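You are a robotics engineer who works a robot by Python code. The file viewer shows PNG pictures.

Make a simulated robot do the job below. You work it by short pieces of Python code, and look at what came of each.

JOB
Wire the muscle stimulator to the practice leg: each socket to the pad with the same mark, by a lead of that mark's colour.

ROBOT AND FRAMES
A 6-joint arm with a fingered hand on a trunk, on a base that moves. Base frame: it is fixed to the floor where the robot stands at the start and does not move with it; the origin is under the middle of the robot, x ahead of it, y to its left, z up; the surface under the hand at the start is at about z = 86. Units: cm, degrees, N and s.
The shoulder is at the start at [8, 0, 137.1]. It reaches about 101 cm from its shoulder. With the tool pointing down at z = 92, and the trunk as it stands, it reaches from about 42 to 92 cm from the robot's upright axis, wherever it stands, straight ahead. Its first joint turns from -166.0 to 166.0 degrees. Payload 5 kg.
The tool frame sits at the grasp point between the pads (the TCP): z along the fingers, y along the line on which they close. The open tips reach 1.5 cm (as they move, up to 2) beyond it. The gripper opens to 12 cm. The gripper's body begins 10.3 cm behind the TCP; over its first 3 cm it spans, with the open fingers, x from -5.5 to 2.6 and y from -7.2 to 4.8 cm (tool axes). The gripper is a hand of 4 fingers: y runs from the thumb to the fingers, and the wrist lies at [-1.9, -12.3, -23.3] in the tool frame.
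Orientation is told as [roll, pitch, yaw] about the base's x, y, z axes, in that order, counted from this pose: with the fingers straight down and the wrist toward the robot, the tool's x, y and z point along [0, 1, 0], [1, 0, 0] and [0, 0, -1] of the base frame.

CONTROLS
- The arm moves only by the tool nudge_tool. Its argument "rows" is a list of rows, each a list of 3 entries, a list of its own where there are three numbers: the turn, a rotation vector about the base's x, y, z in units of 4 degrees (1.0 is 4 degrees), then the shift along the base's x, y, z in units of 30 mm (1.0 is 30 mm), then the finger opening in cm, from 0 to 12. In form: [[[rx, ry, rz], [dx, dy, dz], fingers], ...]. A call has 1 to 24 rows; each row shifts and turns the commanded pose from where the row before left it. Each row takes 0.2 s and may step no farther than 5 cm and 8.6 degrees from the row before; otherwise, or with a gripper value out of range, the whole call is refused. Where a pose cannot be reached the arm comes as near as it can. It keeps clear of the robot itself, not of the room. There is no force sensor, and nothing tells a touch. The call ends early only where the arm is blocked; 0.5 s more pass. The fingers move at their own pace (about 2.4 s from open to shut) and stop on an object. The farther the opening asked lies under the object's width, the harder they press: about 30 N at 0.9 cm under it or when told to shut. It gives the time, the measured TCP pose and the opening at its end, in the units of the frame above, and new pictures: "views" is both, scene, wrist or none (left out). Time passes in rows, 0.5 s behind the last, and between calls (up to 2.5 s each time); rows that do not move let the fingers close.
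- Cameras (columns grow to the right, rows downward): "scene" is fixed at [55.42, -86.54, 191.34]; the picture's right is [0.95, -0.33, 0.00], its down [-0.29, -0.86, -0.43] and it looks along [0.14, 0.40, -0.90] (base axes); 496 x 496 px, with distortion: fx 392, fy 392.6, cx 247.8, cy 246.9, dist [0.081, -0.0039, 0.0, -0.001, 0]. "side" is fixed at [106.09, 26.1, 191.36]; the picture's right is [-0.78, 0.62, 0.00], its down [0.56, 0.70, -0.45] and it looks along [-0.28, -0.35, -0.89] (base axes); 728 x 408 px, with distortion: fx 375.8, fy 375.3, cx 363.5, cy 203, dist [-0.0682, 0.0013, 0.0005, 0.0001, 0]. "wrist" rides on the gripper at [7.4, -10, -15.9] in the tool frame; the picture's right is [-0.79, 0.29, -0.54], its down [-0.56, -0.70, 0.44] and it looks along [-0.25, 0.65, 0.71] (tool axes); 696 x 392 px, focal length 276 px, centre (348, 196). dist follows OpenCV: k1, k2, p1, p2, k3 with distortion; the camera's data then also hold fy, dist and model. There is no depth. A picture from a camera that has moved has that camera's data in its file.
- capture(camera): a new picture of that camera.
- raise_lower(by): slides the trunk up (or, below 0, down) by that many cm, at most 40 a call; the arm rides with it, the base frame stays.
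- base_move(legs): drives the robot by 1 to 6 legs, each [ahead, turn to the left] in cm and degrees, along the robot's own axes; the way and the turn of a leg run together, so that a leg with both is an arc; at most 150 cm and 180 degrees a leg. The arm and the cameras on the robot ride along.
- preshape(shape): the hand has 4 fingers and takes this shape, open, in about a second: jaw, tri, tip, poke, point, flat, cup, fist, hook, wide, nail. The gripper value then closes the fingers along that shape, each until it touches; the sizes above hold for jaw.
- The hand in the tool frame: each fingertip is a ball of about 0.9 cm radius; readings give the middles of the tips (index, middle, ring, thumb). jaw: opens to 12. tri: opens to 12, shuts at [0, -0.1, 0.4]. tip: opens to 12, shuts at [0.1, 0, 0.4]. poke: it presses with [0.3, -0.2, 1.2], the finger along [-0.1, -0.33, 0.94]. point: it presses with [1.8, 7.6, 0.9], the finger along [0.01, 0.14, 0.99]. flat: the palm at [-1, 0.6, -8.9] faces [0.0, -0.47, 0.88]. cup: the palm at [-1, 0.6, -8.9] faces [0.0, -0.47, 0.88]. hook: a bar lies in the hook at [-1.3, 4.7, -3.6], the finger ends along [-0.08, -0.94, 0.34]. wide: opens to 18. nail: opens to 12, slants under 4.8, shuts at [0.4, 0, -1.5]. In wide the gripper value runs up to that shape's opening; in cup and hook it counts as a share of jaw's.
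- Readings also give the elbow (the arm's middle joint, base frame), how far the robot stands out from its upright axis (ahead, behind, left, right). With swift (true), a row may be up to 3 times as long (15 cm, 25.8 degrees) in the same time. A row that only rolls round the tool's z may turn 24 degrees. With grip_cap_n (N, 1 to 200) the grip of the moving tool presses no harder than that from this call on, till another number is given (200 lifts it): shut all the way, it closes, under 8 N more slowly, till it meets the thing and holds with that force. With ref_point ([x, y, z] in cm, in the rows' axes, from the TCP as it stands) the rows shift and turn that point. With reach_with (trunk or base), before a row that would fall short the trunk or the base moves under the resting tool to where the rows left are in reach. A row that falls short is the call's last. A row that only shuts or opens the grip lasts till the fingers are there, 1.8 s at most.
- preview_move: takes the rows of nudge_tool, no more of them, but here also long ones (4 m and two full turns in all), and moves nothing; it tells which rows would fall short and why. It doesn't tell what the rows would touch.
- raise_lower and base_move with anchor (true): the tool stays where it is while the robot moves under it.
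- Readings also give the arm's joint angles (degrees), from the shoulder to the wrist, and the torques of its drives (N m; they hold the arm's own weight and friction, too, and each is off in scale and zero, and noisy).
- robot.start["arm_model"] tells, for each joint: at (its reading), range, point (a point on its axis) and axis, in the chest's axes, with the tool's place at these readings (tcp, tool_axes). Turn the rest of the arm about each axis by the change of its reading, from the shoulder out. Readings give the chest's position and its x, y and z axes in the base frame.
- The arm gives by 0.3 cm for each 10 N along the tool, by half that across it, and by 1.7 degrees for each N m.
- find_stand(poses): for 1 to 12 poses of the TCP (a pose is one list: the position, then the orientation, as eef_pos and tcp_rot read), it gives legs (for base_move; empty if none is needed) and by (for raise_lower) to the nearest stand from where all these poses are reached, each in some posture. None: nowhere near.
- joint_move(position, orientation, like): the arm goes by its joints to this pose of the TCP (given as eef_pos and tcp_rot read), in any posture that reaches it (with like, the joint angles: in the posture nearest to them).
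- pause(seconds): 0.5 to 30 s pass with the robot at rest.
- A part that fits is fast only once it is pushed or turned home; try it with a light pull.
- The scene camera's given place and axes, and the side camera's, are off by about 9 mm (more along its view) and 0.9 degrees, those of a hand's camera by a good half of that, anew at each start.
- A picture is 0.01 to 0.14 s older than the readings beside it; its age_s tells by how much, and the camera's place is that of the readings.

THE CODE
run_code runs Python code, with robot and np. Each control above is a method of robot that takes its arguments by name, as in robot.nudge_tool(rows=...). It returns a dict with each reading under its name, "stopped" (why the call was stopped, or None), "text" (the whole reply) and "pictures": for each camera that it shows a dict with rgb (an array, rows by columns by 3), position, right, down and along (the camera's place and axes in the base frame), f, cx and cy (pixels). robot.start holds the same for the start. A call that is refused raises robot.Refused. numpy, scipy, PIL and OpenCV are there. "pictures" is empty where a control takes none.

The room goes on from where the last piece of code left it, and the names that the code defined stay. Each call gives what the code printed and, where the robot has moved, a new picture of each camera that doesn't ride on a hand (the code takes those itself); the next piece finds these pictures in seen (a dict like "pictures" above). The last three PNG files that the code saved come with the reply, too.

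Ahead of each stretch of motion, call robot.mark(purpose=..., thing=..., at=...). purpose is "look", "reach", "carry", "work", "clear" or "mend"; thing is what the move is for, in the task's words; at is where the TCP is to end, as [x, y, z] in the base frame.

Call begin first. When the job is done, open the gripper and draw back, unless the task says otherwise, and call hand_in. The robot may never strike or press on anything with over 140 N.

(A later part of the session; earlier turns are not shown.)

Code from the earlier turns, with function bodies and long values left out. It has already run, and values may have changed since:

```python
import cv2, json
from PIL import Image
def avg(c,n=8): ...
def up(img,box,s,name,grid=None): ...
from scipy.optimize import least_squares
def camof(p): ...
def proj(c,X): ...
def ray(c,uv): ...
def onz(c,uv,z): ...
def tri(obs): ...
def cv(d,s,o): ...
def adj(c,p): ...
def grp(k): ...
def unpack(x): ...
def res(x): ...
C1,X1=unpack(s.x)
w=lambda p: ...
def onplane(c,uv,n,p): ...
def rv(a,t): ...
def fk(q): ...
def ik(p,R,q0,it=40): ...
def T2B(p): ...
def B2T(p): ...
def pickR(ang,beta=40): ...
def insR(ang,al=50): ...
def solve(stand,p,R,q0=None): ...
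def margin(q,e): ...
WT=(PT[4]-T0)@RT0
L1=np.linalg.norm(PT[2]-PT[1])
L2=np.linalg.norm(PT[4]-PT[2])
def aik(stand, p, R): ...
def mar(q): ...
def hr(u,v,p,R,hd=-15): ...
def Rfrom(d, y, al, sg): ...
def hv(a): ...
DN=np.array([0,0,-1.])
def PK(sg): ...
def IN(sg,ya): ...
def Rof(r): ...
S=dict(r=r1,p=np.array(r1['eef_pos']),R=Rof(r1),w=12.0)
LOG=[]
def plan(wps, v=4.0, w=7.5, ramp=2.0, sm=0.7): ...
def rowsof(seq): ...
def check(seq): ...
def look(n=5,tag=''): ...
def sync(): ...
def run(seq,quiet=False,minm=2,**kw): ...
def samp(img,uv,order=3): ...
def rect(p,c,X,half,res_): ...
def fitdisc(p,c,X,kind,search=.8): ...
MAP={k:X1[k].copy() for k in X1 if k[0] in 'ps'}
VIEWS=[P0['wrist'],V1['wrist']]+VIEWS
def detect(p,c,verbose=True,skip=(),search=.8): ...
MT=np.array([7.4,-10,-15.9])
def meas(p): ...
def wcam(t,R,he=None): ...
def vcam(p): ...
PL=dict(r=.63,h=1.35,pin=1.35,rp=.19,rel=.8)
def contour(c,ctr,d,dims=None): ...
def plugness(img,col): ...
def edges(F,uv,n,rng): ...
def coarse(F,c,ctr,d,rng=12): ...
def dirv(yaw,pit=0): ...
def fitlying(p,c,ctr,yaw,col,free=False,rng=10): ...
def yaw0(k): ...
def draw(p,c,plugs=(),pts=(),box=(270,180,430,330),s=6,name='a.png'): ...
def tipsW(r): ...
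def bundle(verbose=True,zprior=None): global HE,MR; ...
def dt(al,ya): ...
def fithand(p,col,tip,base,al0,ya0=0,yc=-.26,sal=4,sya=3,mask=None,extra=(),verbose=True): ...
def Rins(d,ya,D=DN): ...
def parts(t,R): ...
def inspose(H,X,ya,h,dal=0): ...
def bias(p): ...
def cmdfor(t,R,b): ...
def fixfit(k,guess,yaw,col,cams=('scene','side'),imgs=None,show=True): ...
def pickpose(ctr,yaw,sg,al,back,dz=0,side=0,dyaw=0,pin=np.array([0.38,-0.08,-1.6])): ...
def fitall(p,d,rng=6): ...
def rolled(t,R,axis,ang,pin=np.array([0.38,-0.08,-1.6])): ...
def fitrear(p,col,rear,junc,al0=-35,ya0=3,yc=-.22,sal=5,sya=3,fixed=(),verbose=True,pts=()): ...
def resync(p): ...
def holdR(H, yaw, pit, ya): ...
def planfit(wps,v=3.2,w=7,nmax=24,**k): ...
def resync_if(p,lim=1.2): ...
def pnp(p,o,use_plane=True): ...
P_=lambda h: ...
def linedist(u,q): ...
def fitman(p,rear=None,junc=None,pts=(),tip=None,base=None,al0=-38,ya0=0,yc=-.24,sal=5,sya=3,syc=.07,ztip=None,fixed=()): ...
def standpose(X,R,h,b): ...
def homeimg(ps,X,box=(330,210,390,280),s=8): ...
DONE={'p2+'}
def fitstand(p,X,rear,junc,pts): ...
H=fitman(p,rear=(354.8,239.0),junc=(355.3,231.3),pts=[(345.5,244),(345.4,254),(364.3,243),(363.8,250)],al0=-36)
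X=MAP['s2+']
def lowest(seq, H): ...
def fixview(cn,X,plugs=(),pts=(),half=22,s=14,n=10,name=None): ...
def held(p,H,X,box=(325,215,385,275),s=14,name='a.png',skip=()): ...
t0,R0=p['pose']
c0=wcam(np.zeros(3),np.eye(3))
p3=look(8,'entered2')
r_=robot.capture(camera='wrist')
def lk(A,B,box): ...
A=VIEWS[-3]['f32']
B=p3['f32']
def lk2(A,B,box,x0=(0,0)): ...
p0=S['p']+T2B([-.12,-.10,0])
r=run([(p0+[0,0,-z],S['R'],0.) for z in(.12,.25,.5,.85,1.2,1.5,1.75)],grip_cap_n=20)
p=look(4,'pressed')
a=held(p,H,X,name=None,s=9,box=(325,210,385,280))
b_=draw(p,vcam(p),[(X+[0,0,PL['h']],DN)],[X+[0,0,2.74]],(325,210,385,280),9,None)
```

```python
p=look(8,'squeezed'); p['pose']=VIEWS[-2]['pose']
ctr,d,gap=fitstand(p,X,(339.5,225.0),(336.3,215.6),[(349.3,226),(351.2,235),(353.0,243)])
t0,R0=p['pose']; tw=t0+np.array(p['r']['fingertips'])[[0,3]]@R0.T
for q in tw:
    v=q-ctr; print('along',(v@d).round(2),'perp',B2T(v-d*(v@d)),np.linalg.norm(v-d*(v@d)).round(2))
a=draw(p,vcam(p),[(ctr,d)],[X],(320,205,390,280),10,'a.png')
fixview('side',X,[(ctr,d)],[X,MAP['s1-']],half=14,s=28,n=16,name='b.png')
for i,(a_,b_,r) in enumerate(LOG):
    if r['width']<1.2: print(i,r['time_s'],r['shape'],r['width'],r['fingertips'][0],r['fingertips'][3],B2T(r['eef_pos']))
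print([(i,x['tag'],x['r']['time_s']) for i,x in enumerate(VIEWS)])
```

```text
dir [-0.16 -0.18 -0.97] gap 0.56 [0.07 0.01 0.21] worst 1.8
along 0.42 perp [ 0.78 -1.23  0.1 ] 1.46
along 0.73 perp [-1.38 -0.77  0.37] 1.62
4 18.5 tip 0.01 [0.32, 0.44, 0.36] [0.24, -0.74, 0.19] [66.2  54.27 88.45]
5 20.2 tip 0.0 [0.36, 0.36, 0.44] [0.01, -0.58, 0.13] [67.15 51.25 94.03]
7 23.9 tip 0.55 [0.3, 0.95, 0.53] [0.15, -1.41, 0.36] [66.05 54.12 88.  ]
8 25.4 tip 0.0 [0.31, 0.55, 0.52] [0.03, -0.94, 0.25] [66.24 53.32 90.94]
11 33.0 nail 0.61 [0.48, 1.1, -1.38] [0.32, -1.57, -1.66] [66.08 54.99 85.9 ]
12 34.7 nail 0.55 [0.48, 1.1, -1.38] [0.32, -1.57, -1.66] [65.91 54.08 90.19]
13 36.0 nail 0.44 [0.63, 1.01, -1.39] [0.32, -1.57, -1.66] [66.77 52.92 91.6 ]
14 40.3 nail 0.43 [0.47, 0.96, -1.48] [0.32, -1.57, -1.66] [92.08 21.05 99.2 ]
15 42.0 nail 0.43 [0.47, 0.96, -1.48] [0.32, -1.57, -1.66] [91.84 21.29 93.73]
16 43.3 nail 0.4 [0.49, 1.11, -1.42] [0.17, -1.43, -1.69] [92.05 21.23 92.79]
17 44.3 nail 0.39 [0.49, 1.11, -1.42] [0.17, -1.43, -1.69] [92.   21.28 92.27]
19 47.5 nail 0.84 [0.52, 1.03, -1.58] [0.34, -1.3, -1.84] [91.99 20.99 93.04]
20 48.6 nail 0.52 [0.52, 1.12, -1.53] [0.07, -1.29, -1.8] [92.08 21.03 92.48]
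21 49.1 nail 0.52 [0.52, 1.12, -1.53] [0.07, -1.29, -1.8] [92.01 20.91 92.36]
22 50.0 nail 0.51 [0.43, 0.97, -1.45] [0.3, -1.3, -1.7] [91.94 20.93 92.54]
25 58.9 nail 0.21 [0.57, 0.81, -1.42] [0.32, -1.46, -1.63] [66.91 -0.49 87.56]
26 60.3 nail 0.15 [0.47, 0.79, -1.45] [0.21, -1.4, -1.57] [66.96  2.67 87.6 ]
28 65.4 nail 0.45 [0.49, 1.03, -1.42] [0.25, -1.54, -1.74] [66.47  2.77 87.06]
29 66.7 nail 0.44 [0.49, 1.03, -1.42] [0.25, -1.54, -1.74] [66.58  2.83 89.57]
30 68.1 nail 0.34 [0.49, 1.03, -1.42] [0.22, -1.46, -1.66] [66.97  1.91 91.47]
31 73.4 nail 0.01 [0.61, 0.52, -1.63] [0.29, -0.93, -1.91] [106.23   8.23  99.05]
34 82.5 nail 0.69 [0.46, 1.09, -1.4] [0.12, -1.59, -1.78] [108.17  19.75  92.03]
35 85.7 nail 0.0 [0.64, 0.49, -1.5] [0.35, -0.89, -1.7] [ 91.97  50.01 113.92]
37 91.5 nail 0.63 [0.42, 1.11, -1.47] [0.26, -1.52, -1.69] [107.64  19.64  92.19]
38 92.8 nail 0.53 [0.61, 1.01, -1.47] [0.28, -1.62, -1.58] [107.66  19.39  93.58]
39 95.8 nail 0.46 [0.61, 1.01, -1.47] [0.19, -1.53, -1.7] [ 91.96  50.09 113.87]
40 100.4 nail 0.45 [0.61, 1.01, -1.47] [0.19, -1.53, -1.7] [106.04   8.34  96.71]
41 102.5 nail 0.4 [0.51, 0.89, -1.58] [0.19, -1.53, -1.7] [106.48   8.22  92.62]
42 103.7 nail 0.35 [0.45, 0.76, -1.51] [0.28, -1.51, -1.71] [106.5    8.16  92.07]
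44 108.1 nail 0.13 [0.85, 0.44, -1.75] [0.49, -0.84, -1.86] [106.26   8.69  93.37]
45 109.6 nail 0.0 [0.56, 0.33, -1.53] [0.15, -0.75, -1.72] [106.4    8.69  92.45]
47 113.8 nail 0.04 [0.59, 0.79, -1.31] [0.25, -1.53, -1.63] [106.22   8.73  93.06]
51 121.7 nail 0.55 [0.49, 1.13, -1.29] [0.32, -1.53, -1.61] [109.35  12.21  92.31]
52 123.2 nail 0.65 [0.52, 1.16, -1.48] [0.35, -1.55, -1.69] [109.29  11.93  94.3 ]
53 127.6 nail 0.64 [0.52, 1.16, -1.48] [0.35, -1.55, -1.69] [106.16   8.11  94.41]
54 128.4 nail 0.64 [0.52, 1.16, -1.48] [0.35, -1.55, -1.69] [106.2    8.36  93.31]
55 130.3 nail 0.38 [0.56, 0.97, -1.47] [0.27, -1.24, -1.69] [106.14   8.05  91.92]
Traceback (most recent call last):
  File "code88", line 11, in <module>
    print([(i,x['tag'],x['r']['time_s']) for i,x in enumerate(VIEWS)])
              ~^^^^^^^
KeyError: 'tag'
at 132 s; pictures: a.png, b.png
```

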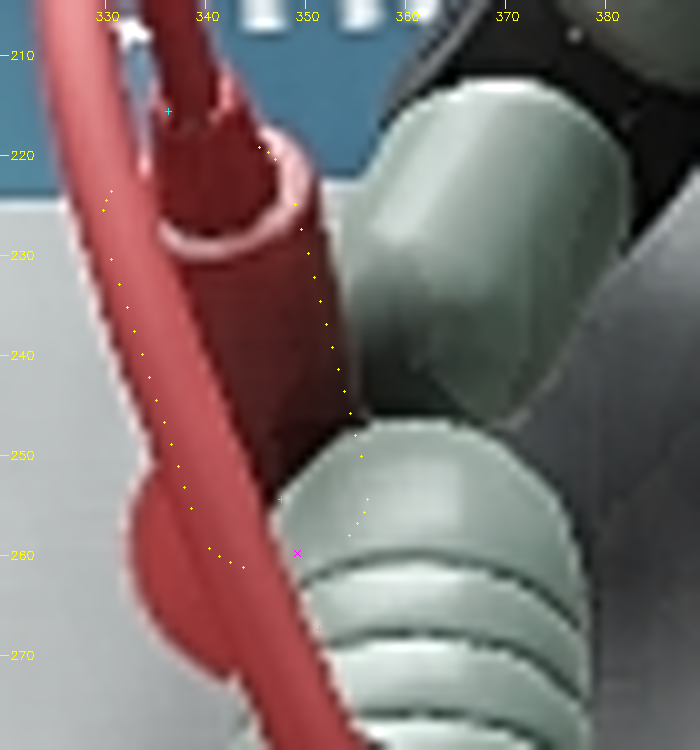

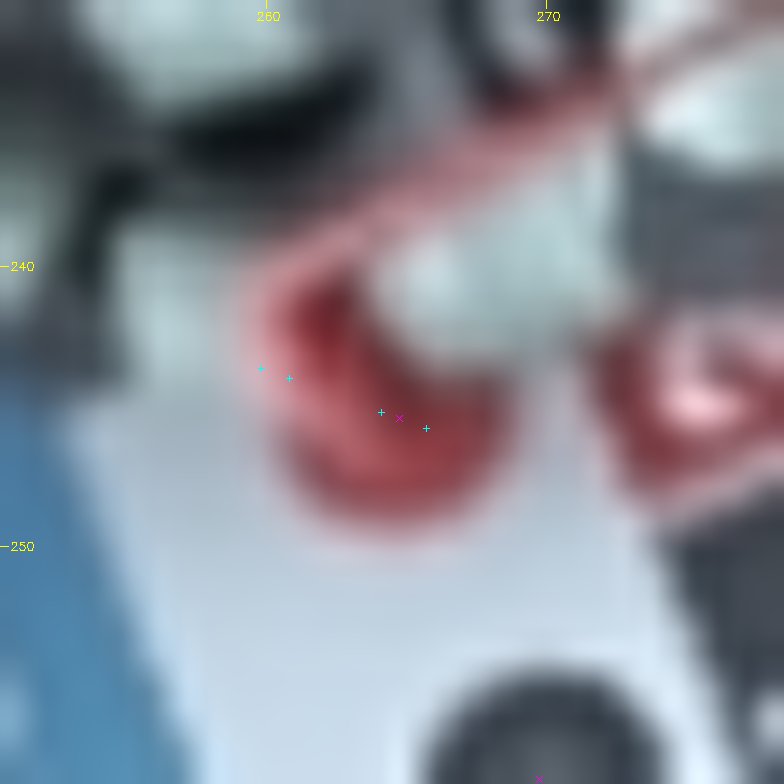

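```python
r=robot.pause(seconds=0.5); S['r']=r; LOG.append((S['p'].copy(),S['R'].copy(),r)); print(r['time_s'],r['width'],r['fingertips'],r['joint torques'],B2T(np.array(r['eef_pos'])-S['p']))
p=look(8,'squeezed2'); o={k:v for k,v in detect(p,vcam(p)).items() if k!='s2+'}; pnp(p,o)
draw(p,vcam(p),[],[X],(320,205,390,280),12,'a.png')
fixview('side',X,[],[X,MAP['s1-']],half=14,s=28,n=16,name='b.png')
```

```text
132.2 0.26 [[0.55, 0.91, -1.56], [-1.05, -0.33, -6.9], [-3.32, -0.48, -7.69], [0.12, -1.19, -1.79]] [-2.33, 17.35, 1.1, 9.94, 1.06, 0.65, -0.1] [-0.03 -0.31  0.15]
   s1+ [223.72 267.83] [-0.   -0.07] r 1.20 n 48 rms 0.003 con 137
   s1- [287.82 262.94] [-0.02 -0.07] r 1.20 n 48 rms 0.004 con 137
pnp ['s1+', 's1-'] [-0.    0.06  0.02] res 0.3
at 132 s; pictures: scene, side, a.png, b.png
```

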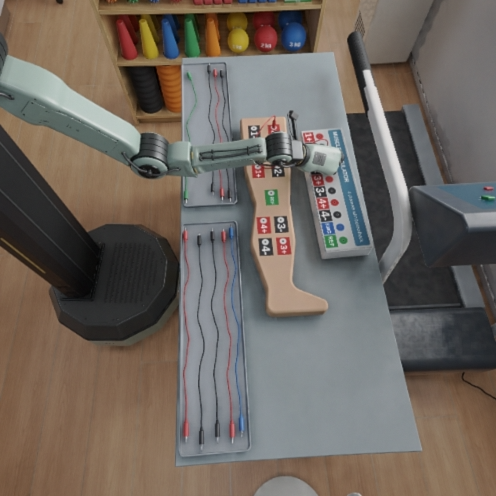

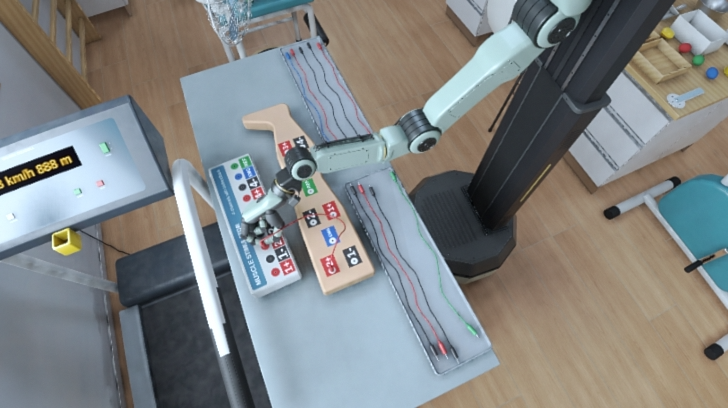

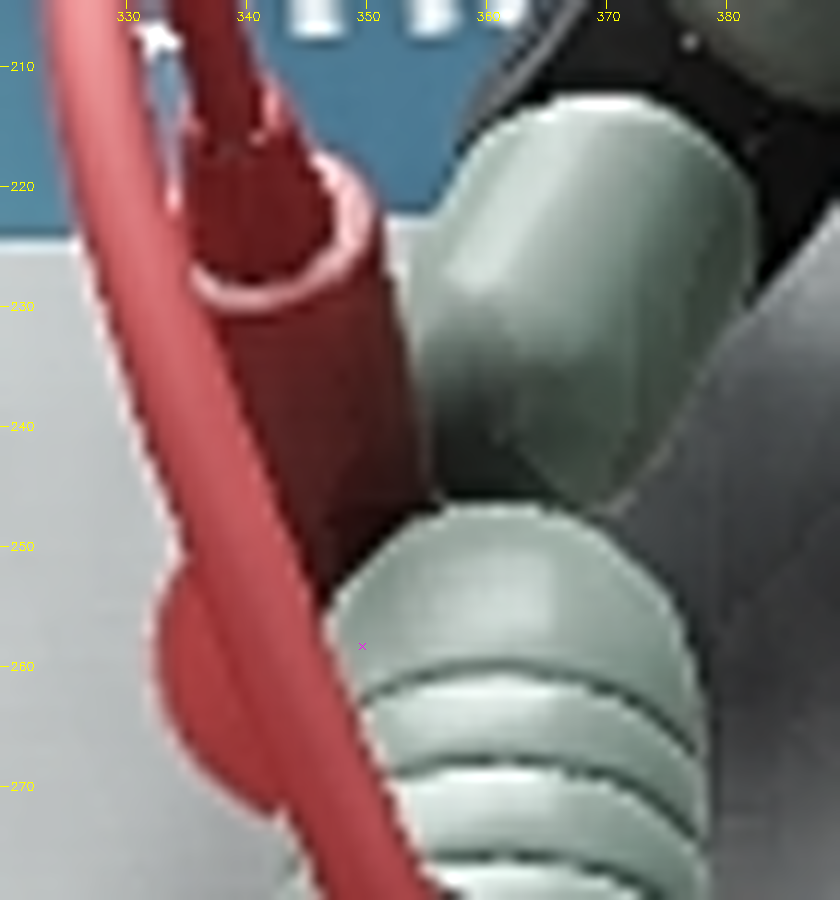

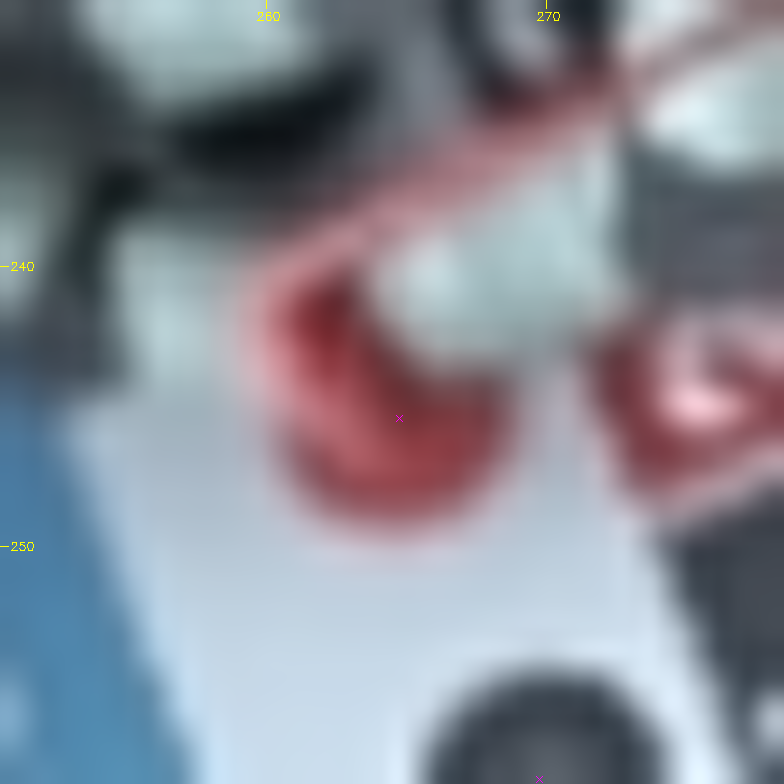

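```python
def fitstand2(p,X,rear,junc,pts,touch=None,dist=1.42):
    c=vcam(p); t0,R0=p.get('pose') or meas(p); tw=t0+np.array(p['r']['fingertips'])[[0,3]]@R0.T
    def un(x): d=np.array([x[0],x[1],-1.]); d/=np.linalg.norm(d); return X+[x[3],x[4],0]-d*(x[2]+PL['h']),d
    def rs(x):
        ctr,d=un(x); u=contour(c,ctr,d)[0]; v=tw-ctr; e=np.linalg.norm(v-np.outer(v@d,d),axis=1)
        return np.r_[[linedist(u,q)/.3 for q in pts],(proj(c,ctr-d*PL['h'])[0]-rear)/.3,(proj(c,ctr-d*(PL['h']+PL['rel']))[0]-junc)/.7,(x[2]-.8)/.4,x[3:5]/.05,(e-dist)/.08*(1 if touch else 0)]
    s=least_squares(rs,[0,0,.9,0,0],loss='soft_l1'); ctr,d=un(s.x); print('dir',B2T(d),'gap',s.x[2].round(2),'off',s.x[3:],np.sqrt(np.diag(np.linalg.inv(s.jac.T@s.jac))),'res',s.fun)
    for q in tw:
        v=q-ctr; print('  along',(v@d).round(2),'perp',B2T(v-d*(v@d)),np.linalg.norm(v-d*(v@d)).round(2))
    return ctr,d,s.x[2]
for tch in(0,1): ctr,d,gap=fitstand2(p,X,(341.8,223.6),(339.0,213.3),[(351.6,225),(353.5,234),(355.3,243)],tch)
draw(p,vcam(p),[(ctr,d)],[X],(320,205,390,280),12,'a.png')
fixview('side',X,[(ctr,d)],[X,MAP['s1-']],half=14,s=28,n=16,name='b.png')
print([(i,x.get('tag'),x['r']['time_s']) for i,x in enumerate(VIEWS) if 'r' in x])
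```

```text
dir [-0.24 -0.15 -0.96] gap 0.32 off [-0.    0.01] [0.13 0.02 0.29 0.05 0.03] res [ 0.15 -0.02  0.15 -0.47 -0.16  0.52  0.38 -1.21 -0.08  0.12 -0.    0.  ]
  along 0.18 perp [ 0.56 -1.2   0.06] 1.32
  along 0.73 perp [-1.45 -0.86  0.5 ] 1.76
dir [-0.1  -0.14 -0.98] gap 0.74 off [-0.03  0.02] [0.08 0.02 0.26 0.06 0.03] res [ 0.57  0.18  0.13 -1.21 -0.25  0.42  1.41 -0.14 -0.53  0.35 -0.09  2.33]
  along 0.67 perp [ 0.79 -1.17  0.08] 1.41
  along 0.95 perp [-1.32 -0.88  0.26] 1.61
[(0, None, 0.0), (1, None, 4.1), (2, '', 4.8), (3, '', 11.1), (4, 'hov L4f', 14.7), (5, 'down L4f', 16.1), (6, 'closed', 18.5), (7, 'lifted', 20.2), (8, 'down2 L4f', 22.1), (9, 'closed2', 23.9), (10, 'lift2', 25.4), (11, 'nail hover', 28.1), (12, 'nail down', 30.0), (13, 'closed3', 33.0), (14, 'lift3', 34.7), (15, 'firm3', 36.0), (16, 'hov p2+', 40.3), (17, 'near p2+', 42.0), (18, 'in1 p2+', 43.3), (19, 'in2 p2+', 44.3), (20, 'regrip p2+', 46.3), (21, 'regripped', 47.5), (22, 'home?', 48.6), (23, 'home!', 49.1), (24, 'pull', 50.0), (25, 'hov L4n', 55.9), (26, 'high pinch', 58.9), (27, 'dragged', 60.3), (28, 'down L4n', 62.8), (29, 'closed L4n', 65.4), (30, 'lift L4n', 66.7), (31, 'firm L4n', 68.1), (32, 'hov s2+', 73.4), (33, 'dropped', 73.4), (34, 'hov drop', 79.3), (35, 'down drop', 81.0), (36, 'closed drop', 82.5), (37, 'far', 85.7), (38, 'hov drop2', 88.8), (39, 'closed drop2', 91.5), (40, 'lift drop2', 91.5), (41, 'lift drop2', 92.8), (42, 'far', 95.8), (43, 'hov s2+ b', 100.4), (44, 'hov s2+ c', 100.4), (45, 'in s2+ 1', 102.5), (46, 'in s2+ 2', 103.7), (47, 'miss s2+', 103.7), (48, 'open s2+', 105.1), (49, 'grip', 108.1), (50, 'pushed', 109.6), (51, 'wedged', 109.6), (52, '', 110.9), (53, 'open2 s2+', 110.9), (54, 'grip3', 113.8), (55, '', 115.3), (56, 'open3', 115.3), (57, 'hov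 drop3', 119.5), (58, 'resume', 119.5), (59, 'at plug', 120.8), (60, 'closed', 121.7), (61, 'lifted', 123.2), (62, 'over s2+', 127.6), (63, 'entered', 128.4), (64, 'entered2', 128.4), (65, 'pressed', 130.3), (66, 'squeezed', 130.3), (67, 'squeezed2', 132.2)]
at 132 s; pictures: a.png, b.png
```

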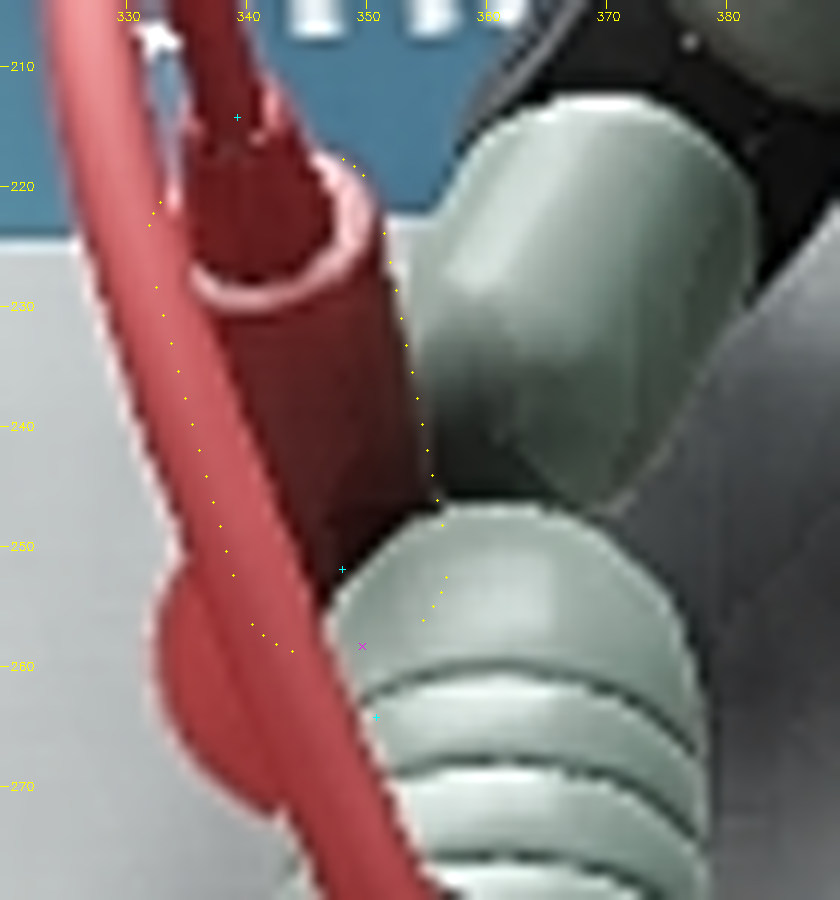

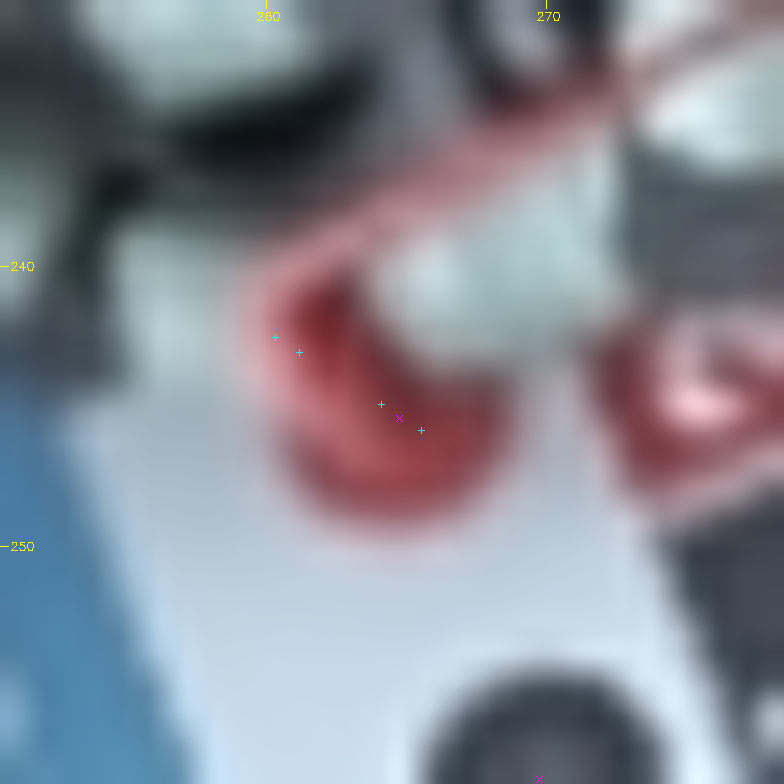

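```python
def sheet(ids,box=(310,195,400,295),s=3.4,nc=4,name='a.png'):
    ims=[]
    for i in ids:
        im=up(VIEWS[i]['rgb'],box,s,None,20); cv2.putText(im,'%d %s w%.2f'%(i,VIEWS[i].get('tag'),VIEWS[i]['r']['width']),(30,im.shape[0]-8),0,.5,(0,255,0),1); ims.append(im)
    while len(ims)%nc: ims.append(ims[0]*0)
    Image.fromarray(np.vstack([np.hstack(ims[i:i+nc]) for i in range(0,len(ims),nc)])).save(name)
sheet([44,45,46,48,49,50,51,53,54,55,56,67]); sheet([12,13,14,15,16,17,18,19,20,21,22,24],name='b.png')
```

```text
at 132 s; pictures: a.png, b.png
```

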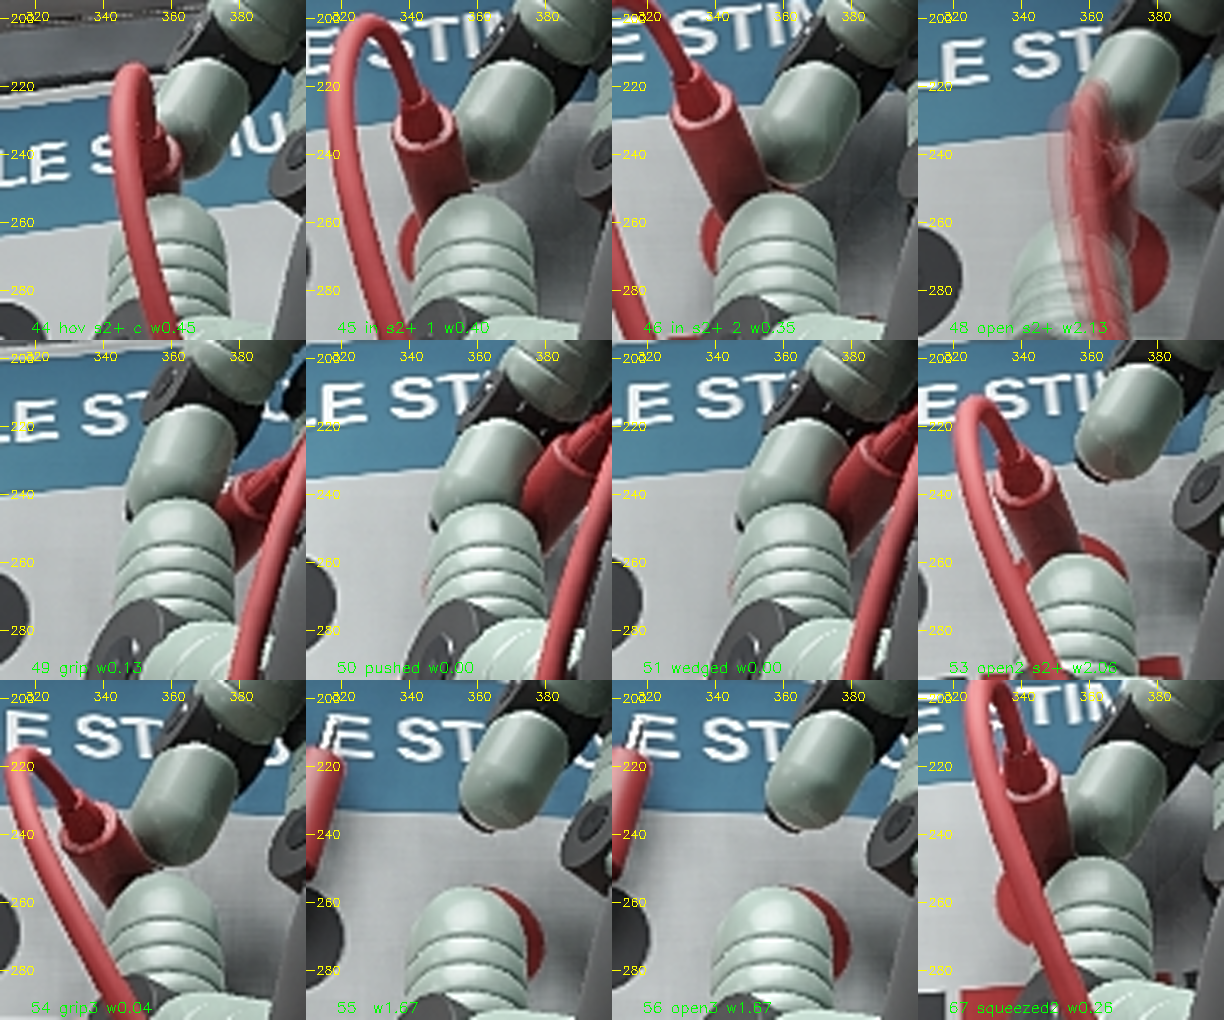

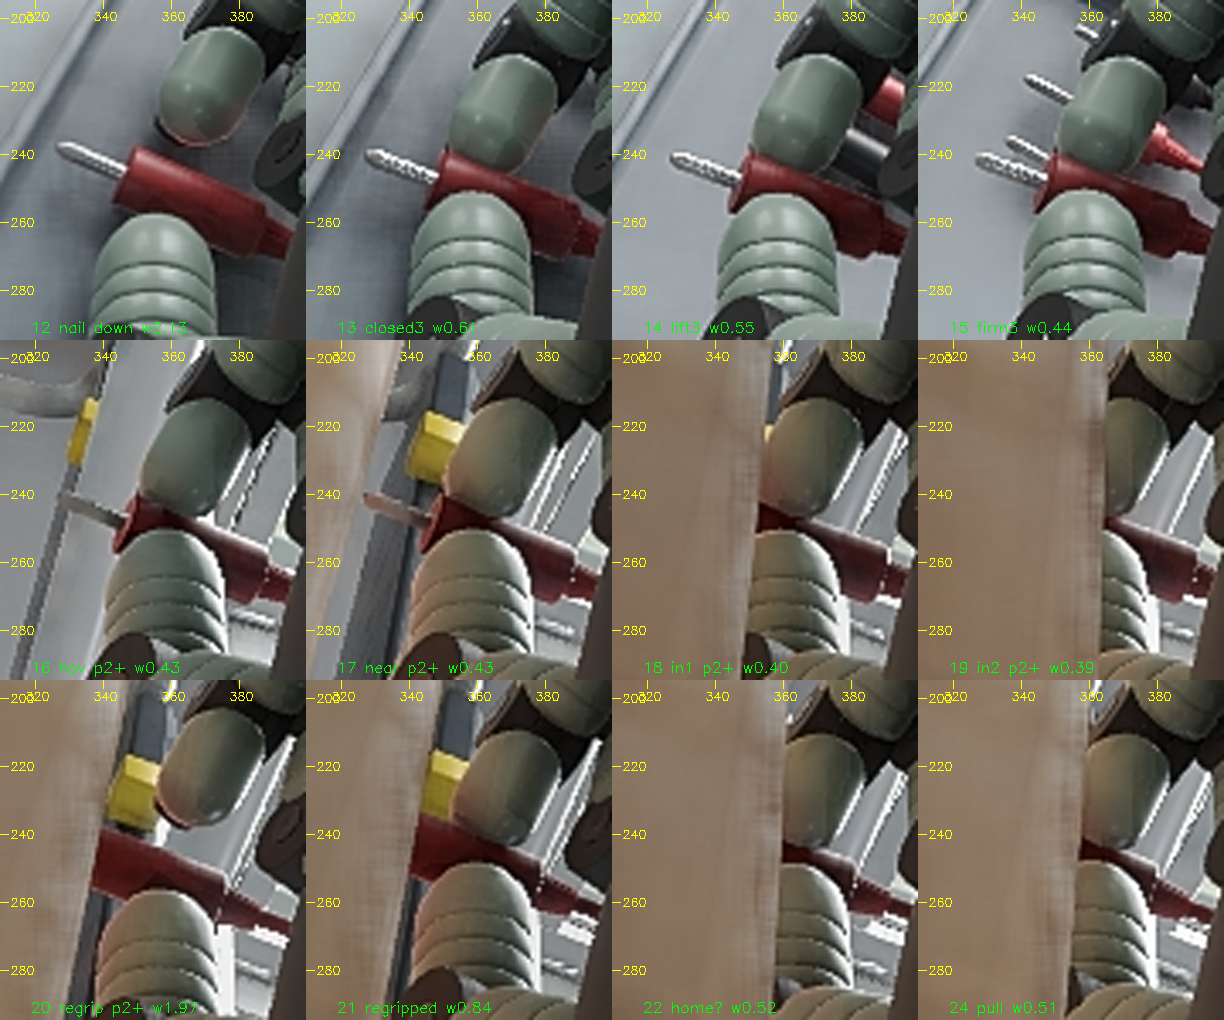

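```python
b=(T2B([-.06,-.03,-.06]),np.eye(3)); R=S['R']; PIN0=np.array([.42,-.15,-1.58])
tg=X+[0,0,2.65]+T2B([.05,.1,0])-R@PIN0-b[0]
robot.mark(purpose='mend',thing='red lead plug leaning in socket 2+',at=[float(x) for x in tg])
p0=S['p'].copy(); print(B2T(tg-p0))
r=run([(p0+T2B([0,-.15,.12]),R,1.9),(p0+T2B([0,-.15,.15]),R,1.9),(p0+T2B([0,-.1,.2]),R,1.9),(p0+(tg-p0)*[.15,.15,.55],R,1.9),(p0+(tg-p0)*[.6,.6,.9],R,1.9),(tg,R,1.9),(tg,R,1.9)])
p=look(3,'straddle'); p=look(6,'straddle'); o={k:v for k,v in detect(p,vcam(p),False).items() if k!='s2+'}; pnp(p,o)
draw(p,vcam(p),[(X+[0,0,2.1],DN)],[X],(320,205,390,280),12,'a.png')
fixview('side',X,[(X+[0,0,2.1],DN)],[X,MAP['s1-']],half=14,s=28,n=12,name='b.png')
```

```text
[0.13 0.64 1.51]
t 133.8 tab [106.14   9.03  93.  ] err [-0.13  0.15 -0.07] [-0.   -0.09  0.04] w 2.0 tips [0.44, 1.97, -1.32] [0.31, -1.95, -1.72] trunk 137.15
pnp ['s1+', 's1-'] [ 0.01 -0.07 -0.01] res 0.4
at 134 s; pictures: scene, side, a.png, b.png
```

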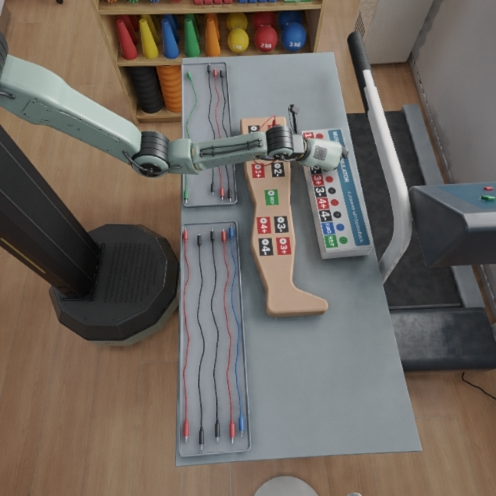

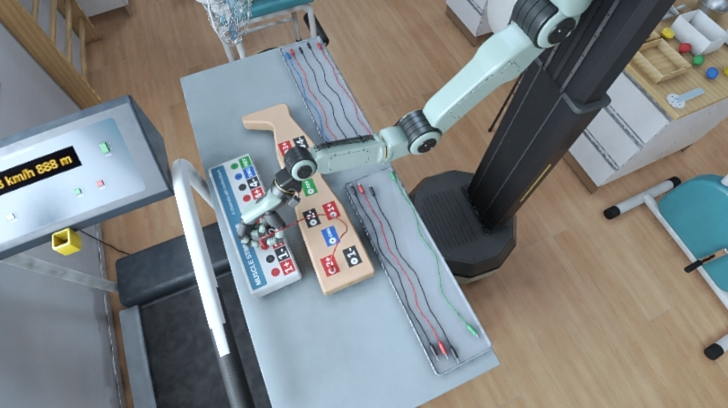

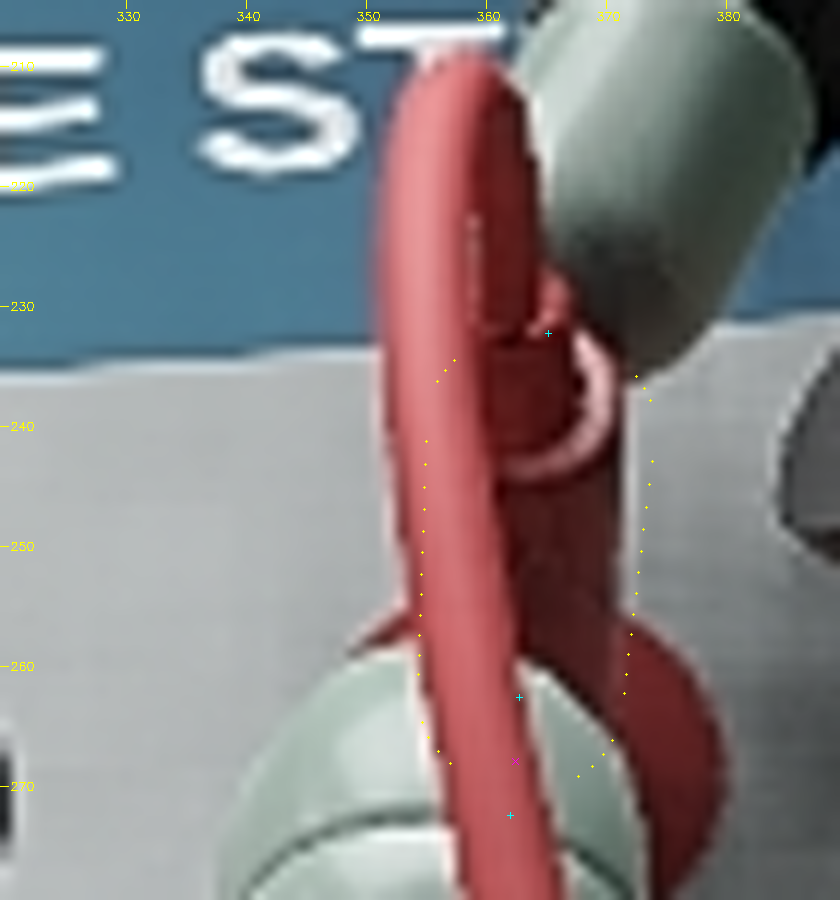

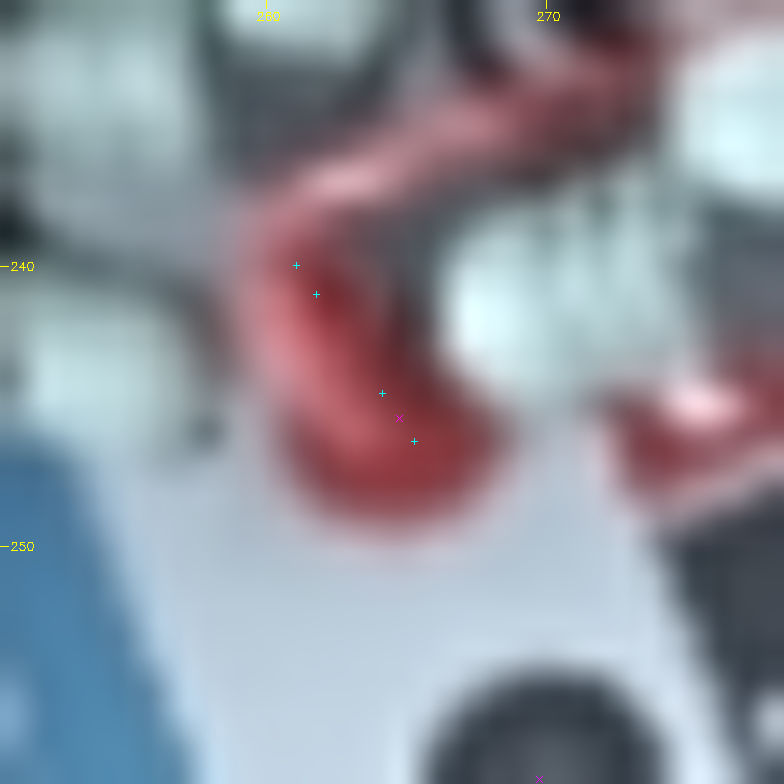

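```python
ctr,d,gap=fitstand2(p,X,(362.2,237.6),(362.0,229.3),[(371.6,243),(371.3,249),(371.0,254)])
t0,R0=p['pose']; n_=np.cross(R0[:,1],DN); n_/=np.linalg.norm(n_); n_*=np.sign(n_@R0[:,2]); 
for g in(.5,.75,.95):
    rr=onz(vcam(p),[(362.2,237.6)],X[2]+g+2.74)[0]; q=X+(rr-X)*2.65/(g+2.74); v=q-(t0+R0@np.array([.44,-.17,-1.56])); print(g,B2T(rr-X),'n %.2f y %.2f z %.2f'%(v@n_,v@R0[:,1],v[2]))
print(B2T(n_))
```

```text
dir [-0.05 -0.04 -1.  ] gap 0.73 off [0.   0.01] [0.06 0.02 0.29 0.05 0.04] res [-0.35 -0.05  0.37  0.01 -0.16  0.26  0.33 -0.17  0.01  0.2   0.    0.  ]
  along -0.46 perp [ 1.88 -0.47 -0.08] 1.94
  along -0.49 perp [-1.92  0.54  0.08] 2.0
0.5 [0.33 0.11 3.24] n -0.02 y 0.35 z 0.01
0.75 [0.16 0.14 3.49] n -0.06 y 0.20 z 0.01
0.95 [0.02 0.16 3.69] n -0.09 y 0.10 z 0.01
[0.34 0.94 0.  ]
at 134 s; pictures: none, as the robot has not moved
```

```python
p0=S['p']+T2B([.06,-.03,0])
r=run([(p0,S['R'],0.),(p0,S['R'],0.)],grip_cap_n=8)
p=look(4,'regrip'); o={k:v for k,v in detect(p,vcam(p),False).items() if k!='s2+'}; pnp(p,o)
_=draw(p,vcam(p),[(X+[0,0,2.1],DN)],[X],(330,210,390,280),12,'a.png')
```

```text
t 135.1 tab [106.21   8.96  93.13] err [-0.12  0.12  0.06] [-0.   -0.09  0.04] w 0.6 tips [0.49, 1.15, -1.43] [0.18, -1.48, -1.64] trunk 137.16
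pnp ['s1+', 's1-'] [-0.   -0.05 -0.02] res 0.3
at 135 s; pictures: scene, side, a.png
```

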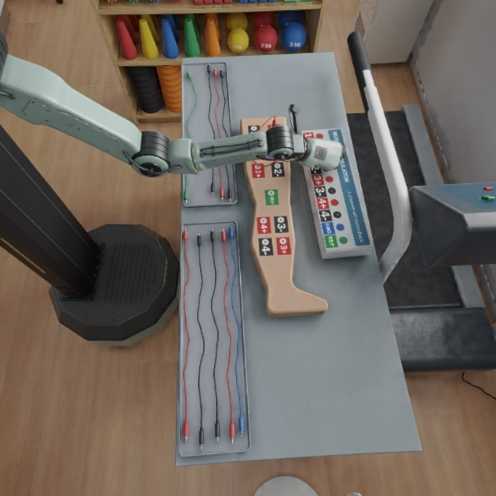

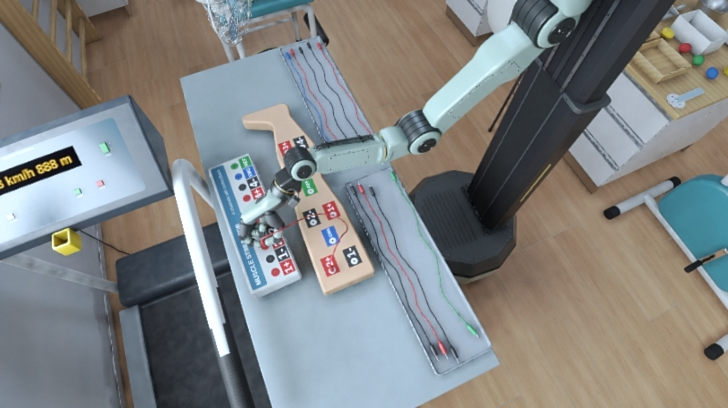

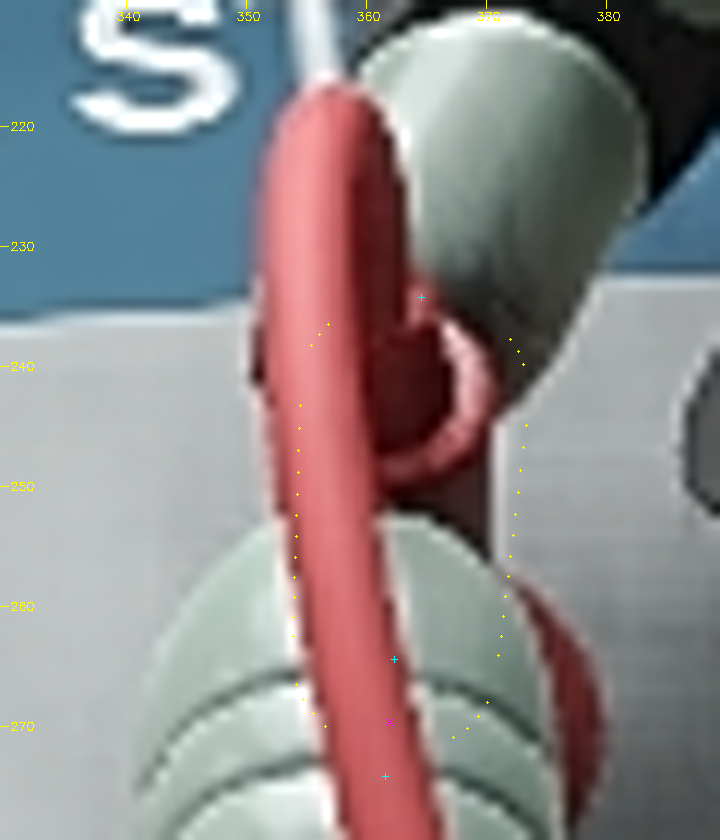

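```python
robot.mark(purpose='work',thing='red lead plug into socket 2+',at=[float(x) for x in S['p']-[0,0,.8]])
p0=S['p']+T2B([.03,-.08,0]); pA=p
r=run([(p0+[0,0,-z],S['R'],0.) for z in(.05,.3,.6,.9,1.2,1.4)],grip_cap_n=22); print(r['joint torques'])
p=look(4,'pressed'); o={k:v for k,v in detect(p,vcam(p),False).items() if k!='s2+'}; pnp(p,o)
_=draw(p,vcam(p),[(X+[0,0,1.37],DN)],[X+[0,0,2.74]],(330,210,390,280),12,'a.png')
t0,R0=p['pose']; print('pinch h',B2T(t0+R0@PIN0-X))
```

```text
t 136.6 tab [106.4    8.77  92.22] err [ 0.04 -0.    0.55] [ 0.12 -0.35  0.04] w 0.45 tips [0.44, 1.04, -1.39] [0.18, -1.48, -1.64] trunk 137.09
[1.15, 14.52, 0.77, 7.6, -0.88, 0.37, -0.33]
pnp ['s1+', 's1-'] [-0.06  0.02 -0.02] res 0.5
pinch h [0.12 0.1  1.86]
at 137 s; pictures: scene, side, a.png
```

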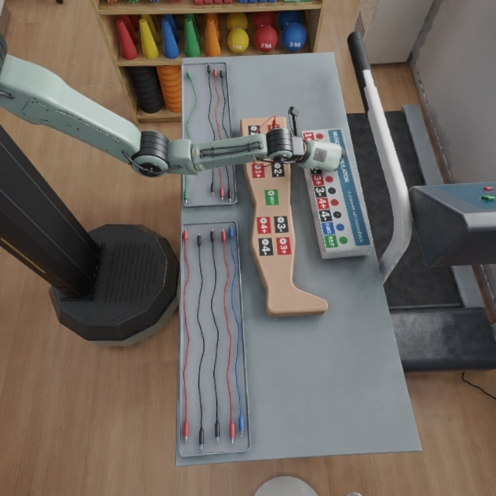

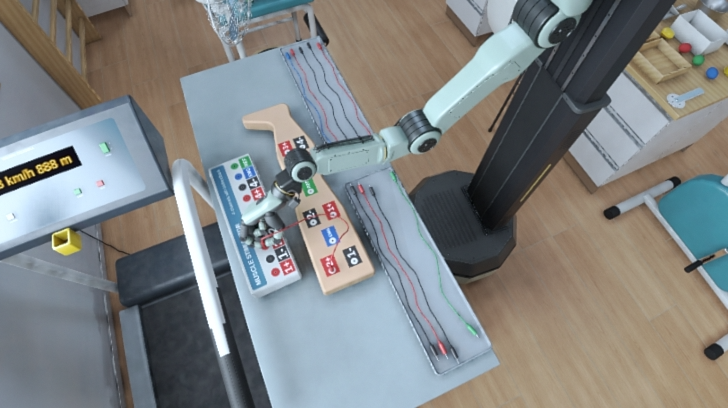

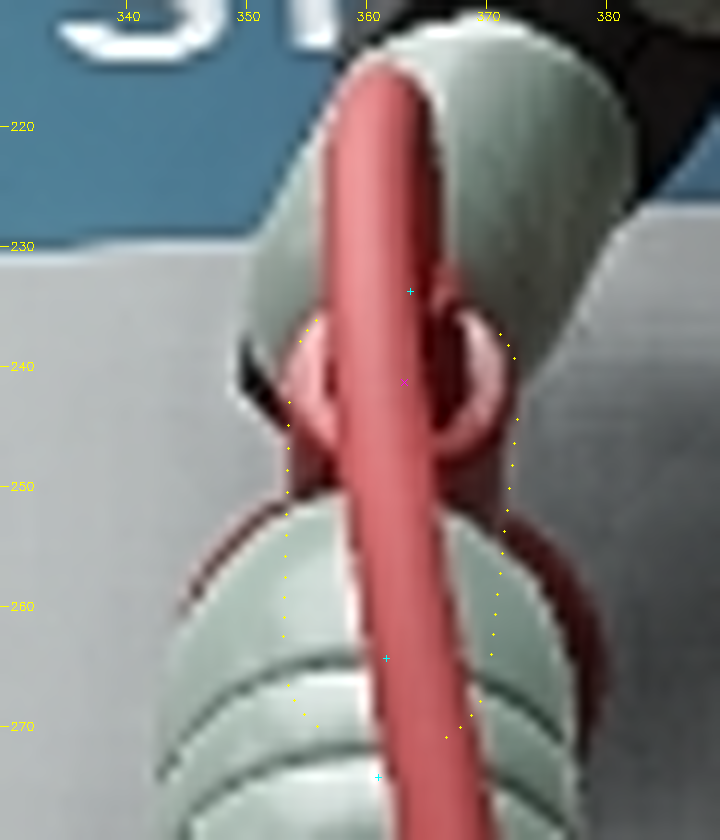

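```python
def vhome(p,X,box=(335,215,385,270),s=8):
    o={k:v for k,v in detect(p,vcam(p),False).items() if np.linalg.norm(MAP[k]-X)>1 and k not in DONE}
    if o: pnp(p,o)
    t0,R0=p.get('pose') or meas(p); print('pinch',B2T(t0+R0@PIN0-X),p['r']['joint torques'])
    return draw(p,vcam(p),[(X+[0,0,1.37],DN)],[X+[0,0,2.74]],box,s,None)
p0=S['p'].copy(); a0=vhome(p,X)
r=run([(p0+[0,0,-.25],S['R'],0.)]); p=look(2,'home'); a1=vhome(p,X)
zn=r['eef_pos'][2]
r=run([(np.r_[p0[:2],zn-.1],S['R'],0.),(np.r_[p0[:2],zn+.35],S['R'],0.)]); p=look(2,'pull'); a2=vhome(p,X)
Image.fromarray(np.hstack([a0,a1,a2])).save('a.png')
```

```text
pnp ['s1+', 's1-'] [-0.06  0.02 -0.02] res 0.5
pinch [0.12 0.1  1.86] [1.15, 14.52, 0.77, 7.6, -0.88, 0.37, -0.33]
t 137.0 tab [106.4    8.74  92.2 ] err [ 0.04 -0.03  0.78] [ 0.09 -0.44  0.04] w 0.46 tips [0.44, 1.04, -1.39] [0.18, -1.48, -1.64] trunk 137.07
pnp ['s1+', 's1-'] [-0.04  0.01 -0.01] res 0.2
pinch [0.13 0.07 1.84] [1.8, 13.59, 1.12, 5.41, -1.44, 0.03, -0.43]
t 137.6 tab [106.37   8.74  92.25] err [ 0.01 -0.03 -0.3 ] [ 0.03  0.   -0.06] w 0.41 tips [0.48, 1.06, -1.39] [0.25, -1.35, -1.66] trunk 137.08
pnp ['s1+', 's1-'] [-0.04  0.06 -0.  ] res 0.3
pinch [0.11 0.07 1.89] [0.11, 19.24, 0.87, 12.06, 0.56, 0.8, -0.08]
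at 138 s; pictures: scene, side, a.png
```

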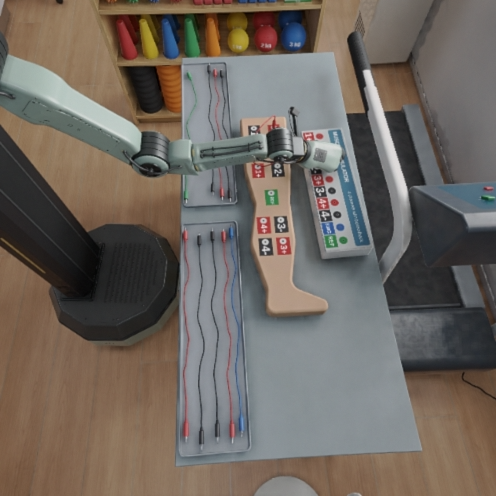

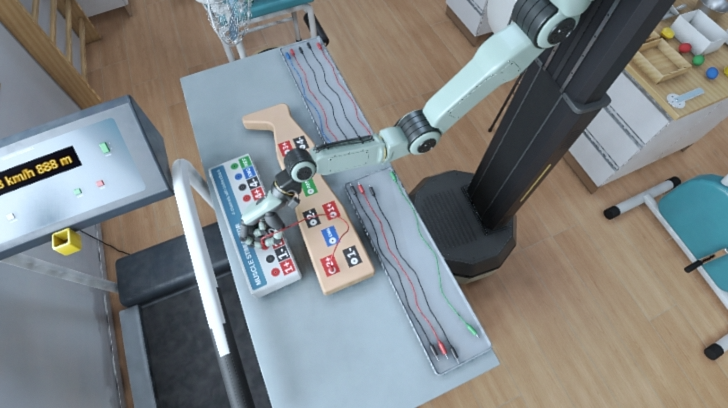

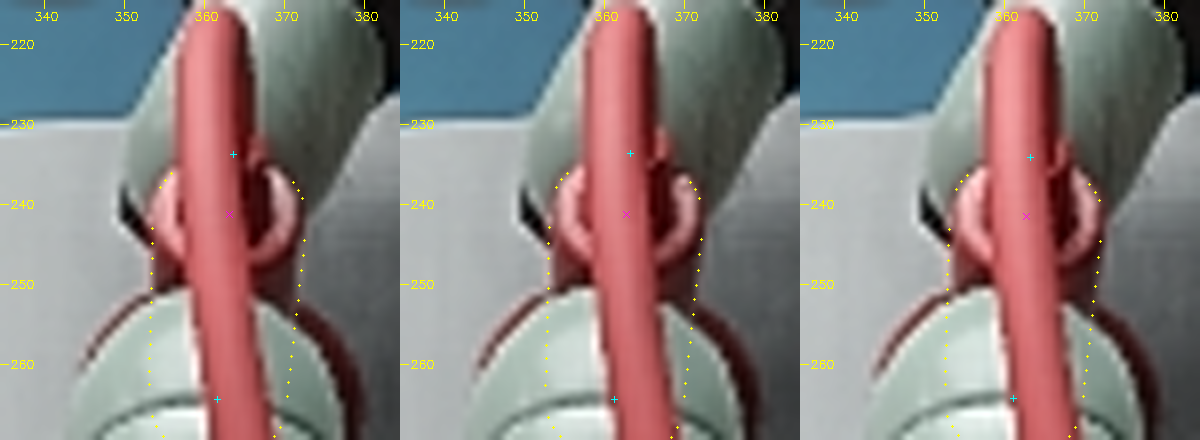

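```python
am=robot.start['arm_model']; print(am)
print(WT,L1,L2,MT)
t0,R0=p['pose']; c=vcam(p)
ims=[]
for cn in('scene','side'):
    ims.append(fixview(cn,c['t'],[],[c['t'],c['t']+2*R0[:,0],t0+R0@np.array([-1.9,-8,-17.7])],half=25,s=12,n=12))
    print(cn,np.linalg.norm(C1[cn]['t']-c['t'])/C1[cn]['f'])
Image.fromarray(np.hstack(ims)).save('a.png')
```

```text
{'at': [46.21, 52.72, 0.0, 93.08, 28.72, -115.17, -26.65], 'range': [[-164.0, 164.0], [-66.0, 124.0], [0.0, 0.0], [2.0, 147.0], [-164.0, 164.0], [-115.0, 115.0], [-172.0, 172.0]], 'point': [[7.99, 0.02, 10.51], [7.99, 0.02, 0.01], [14.71, -6.99, -7.39], [32.03, -25.06, -21.57], [38.47, -31.78, -14.74], [47.46, -41.16, 4.37], [51.68, -41.16, -1.21]], 'axis': [[0.0001, -0.0002, -1.0], [-0.7219, -0.692, 0.0], [0.0, 0.0, 0.0], [-0.7219, -0.692, 0.0], [0.3889, -0.4057, 0.8272], [-0.3581, -0.8938, -0.27], [0.6029, -0.0005, -0.7978]], 'slides': [False, False, False, False, False, False, False], 'tcp': [59.79, -39.23, -18.91], 'tool_axes': [[0.0003, 1.0, -0.0004], [1.0, -0.0002, 0.0014], [0.0014, -0.0004, -1.0]]}
[ -1.94 -12.3  -23.3 ] 40.8977309884057 34.20787190106979 [  7.4 -10.  -15.9]
scene 0.2964522432666843
side 0.24624851698805986
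at 138 s; pictures: a.png
```

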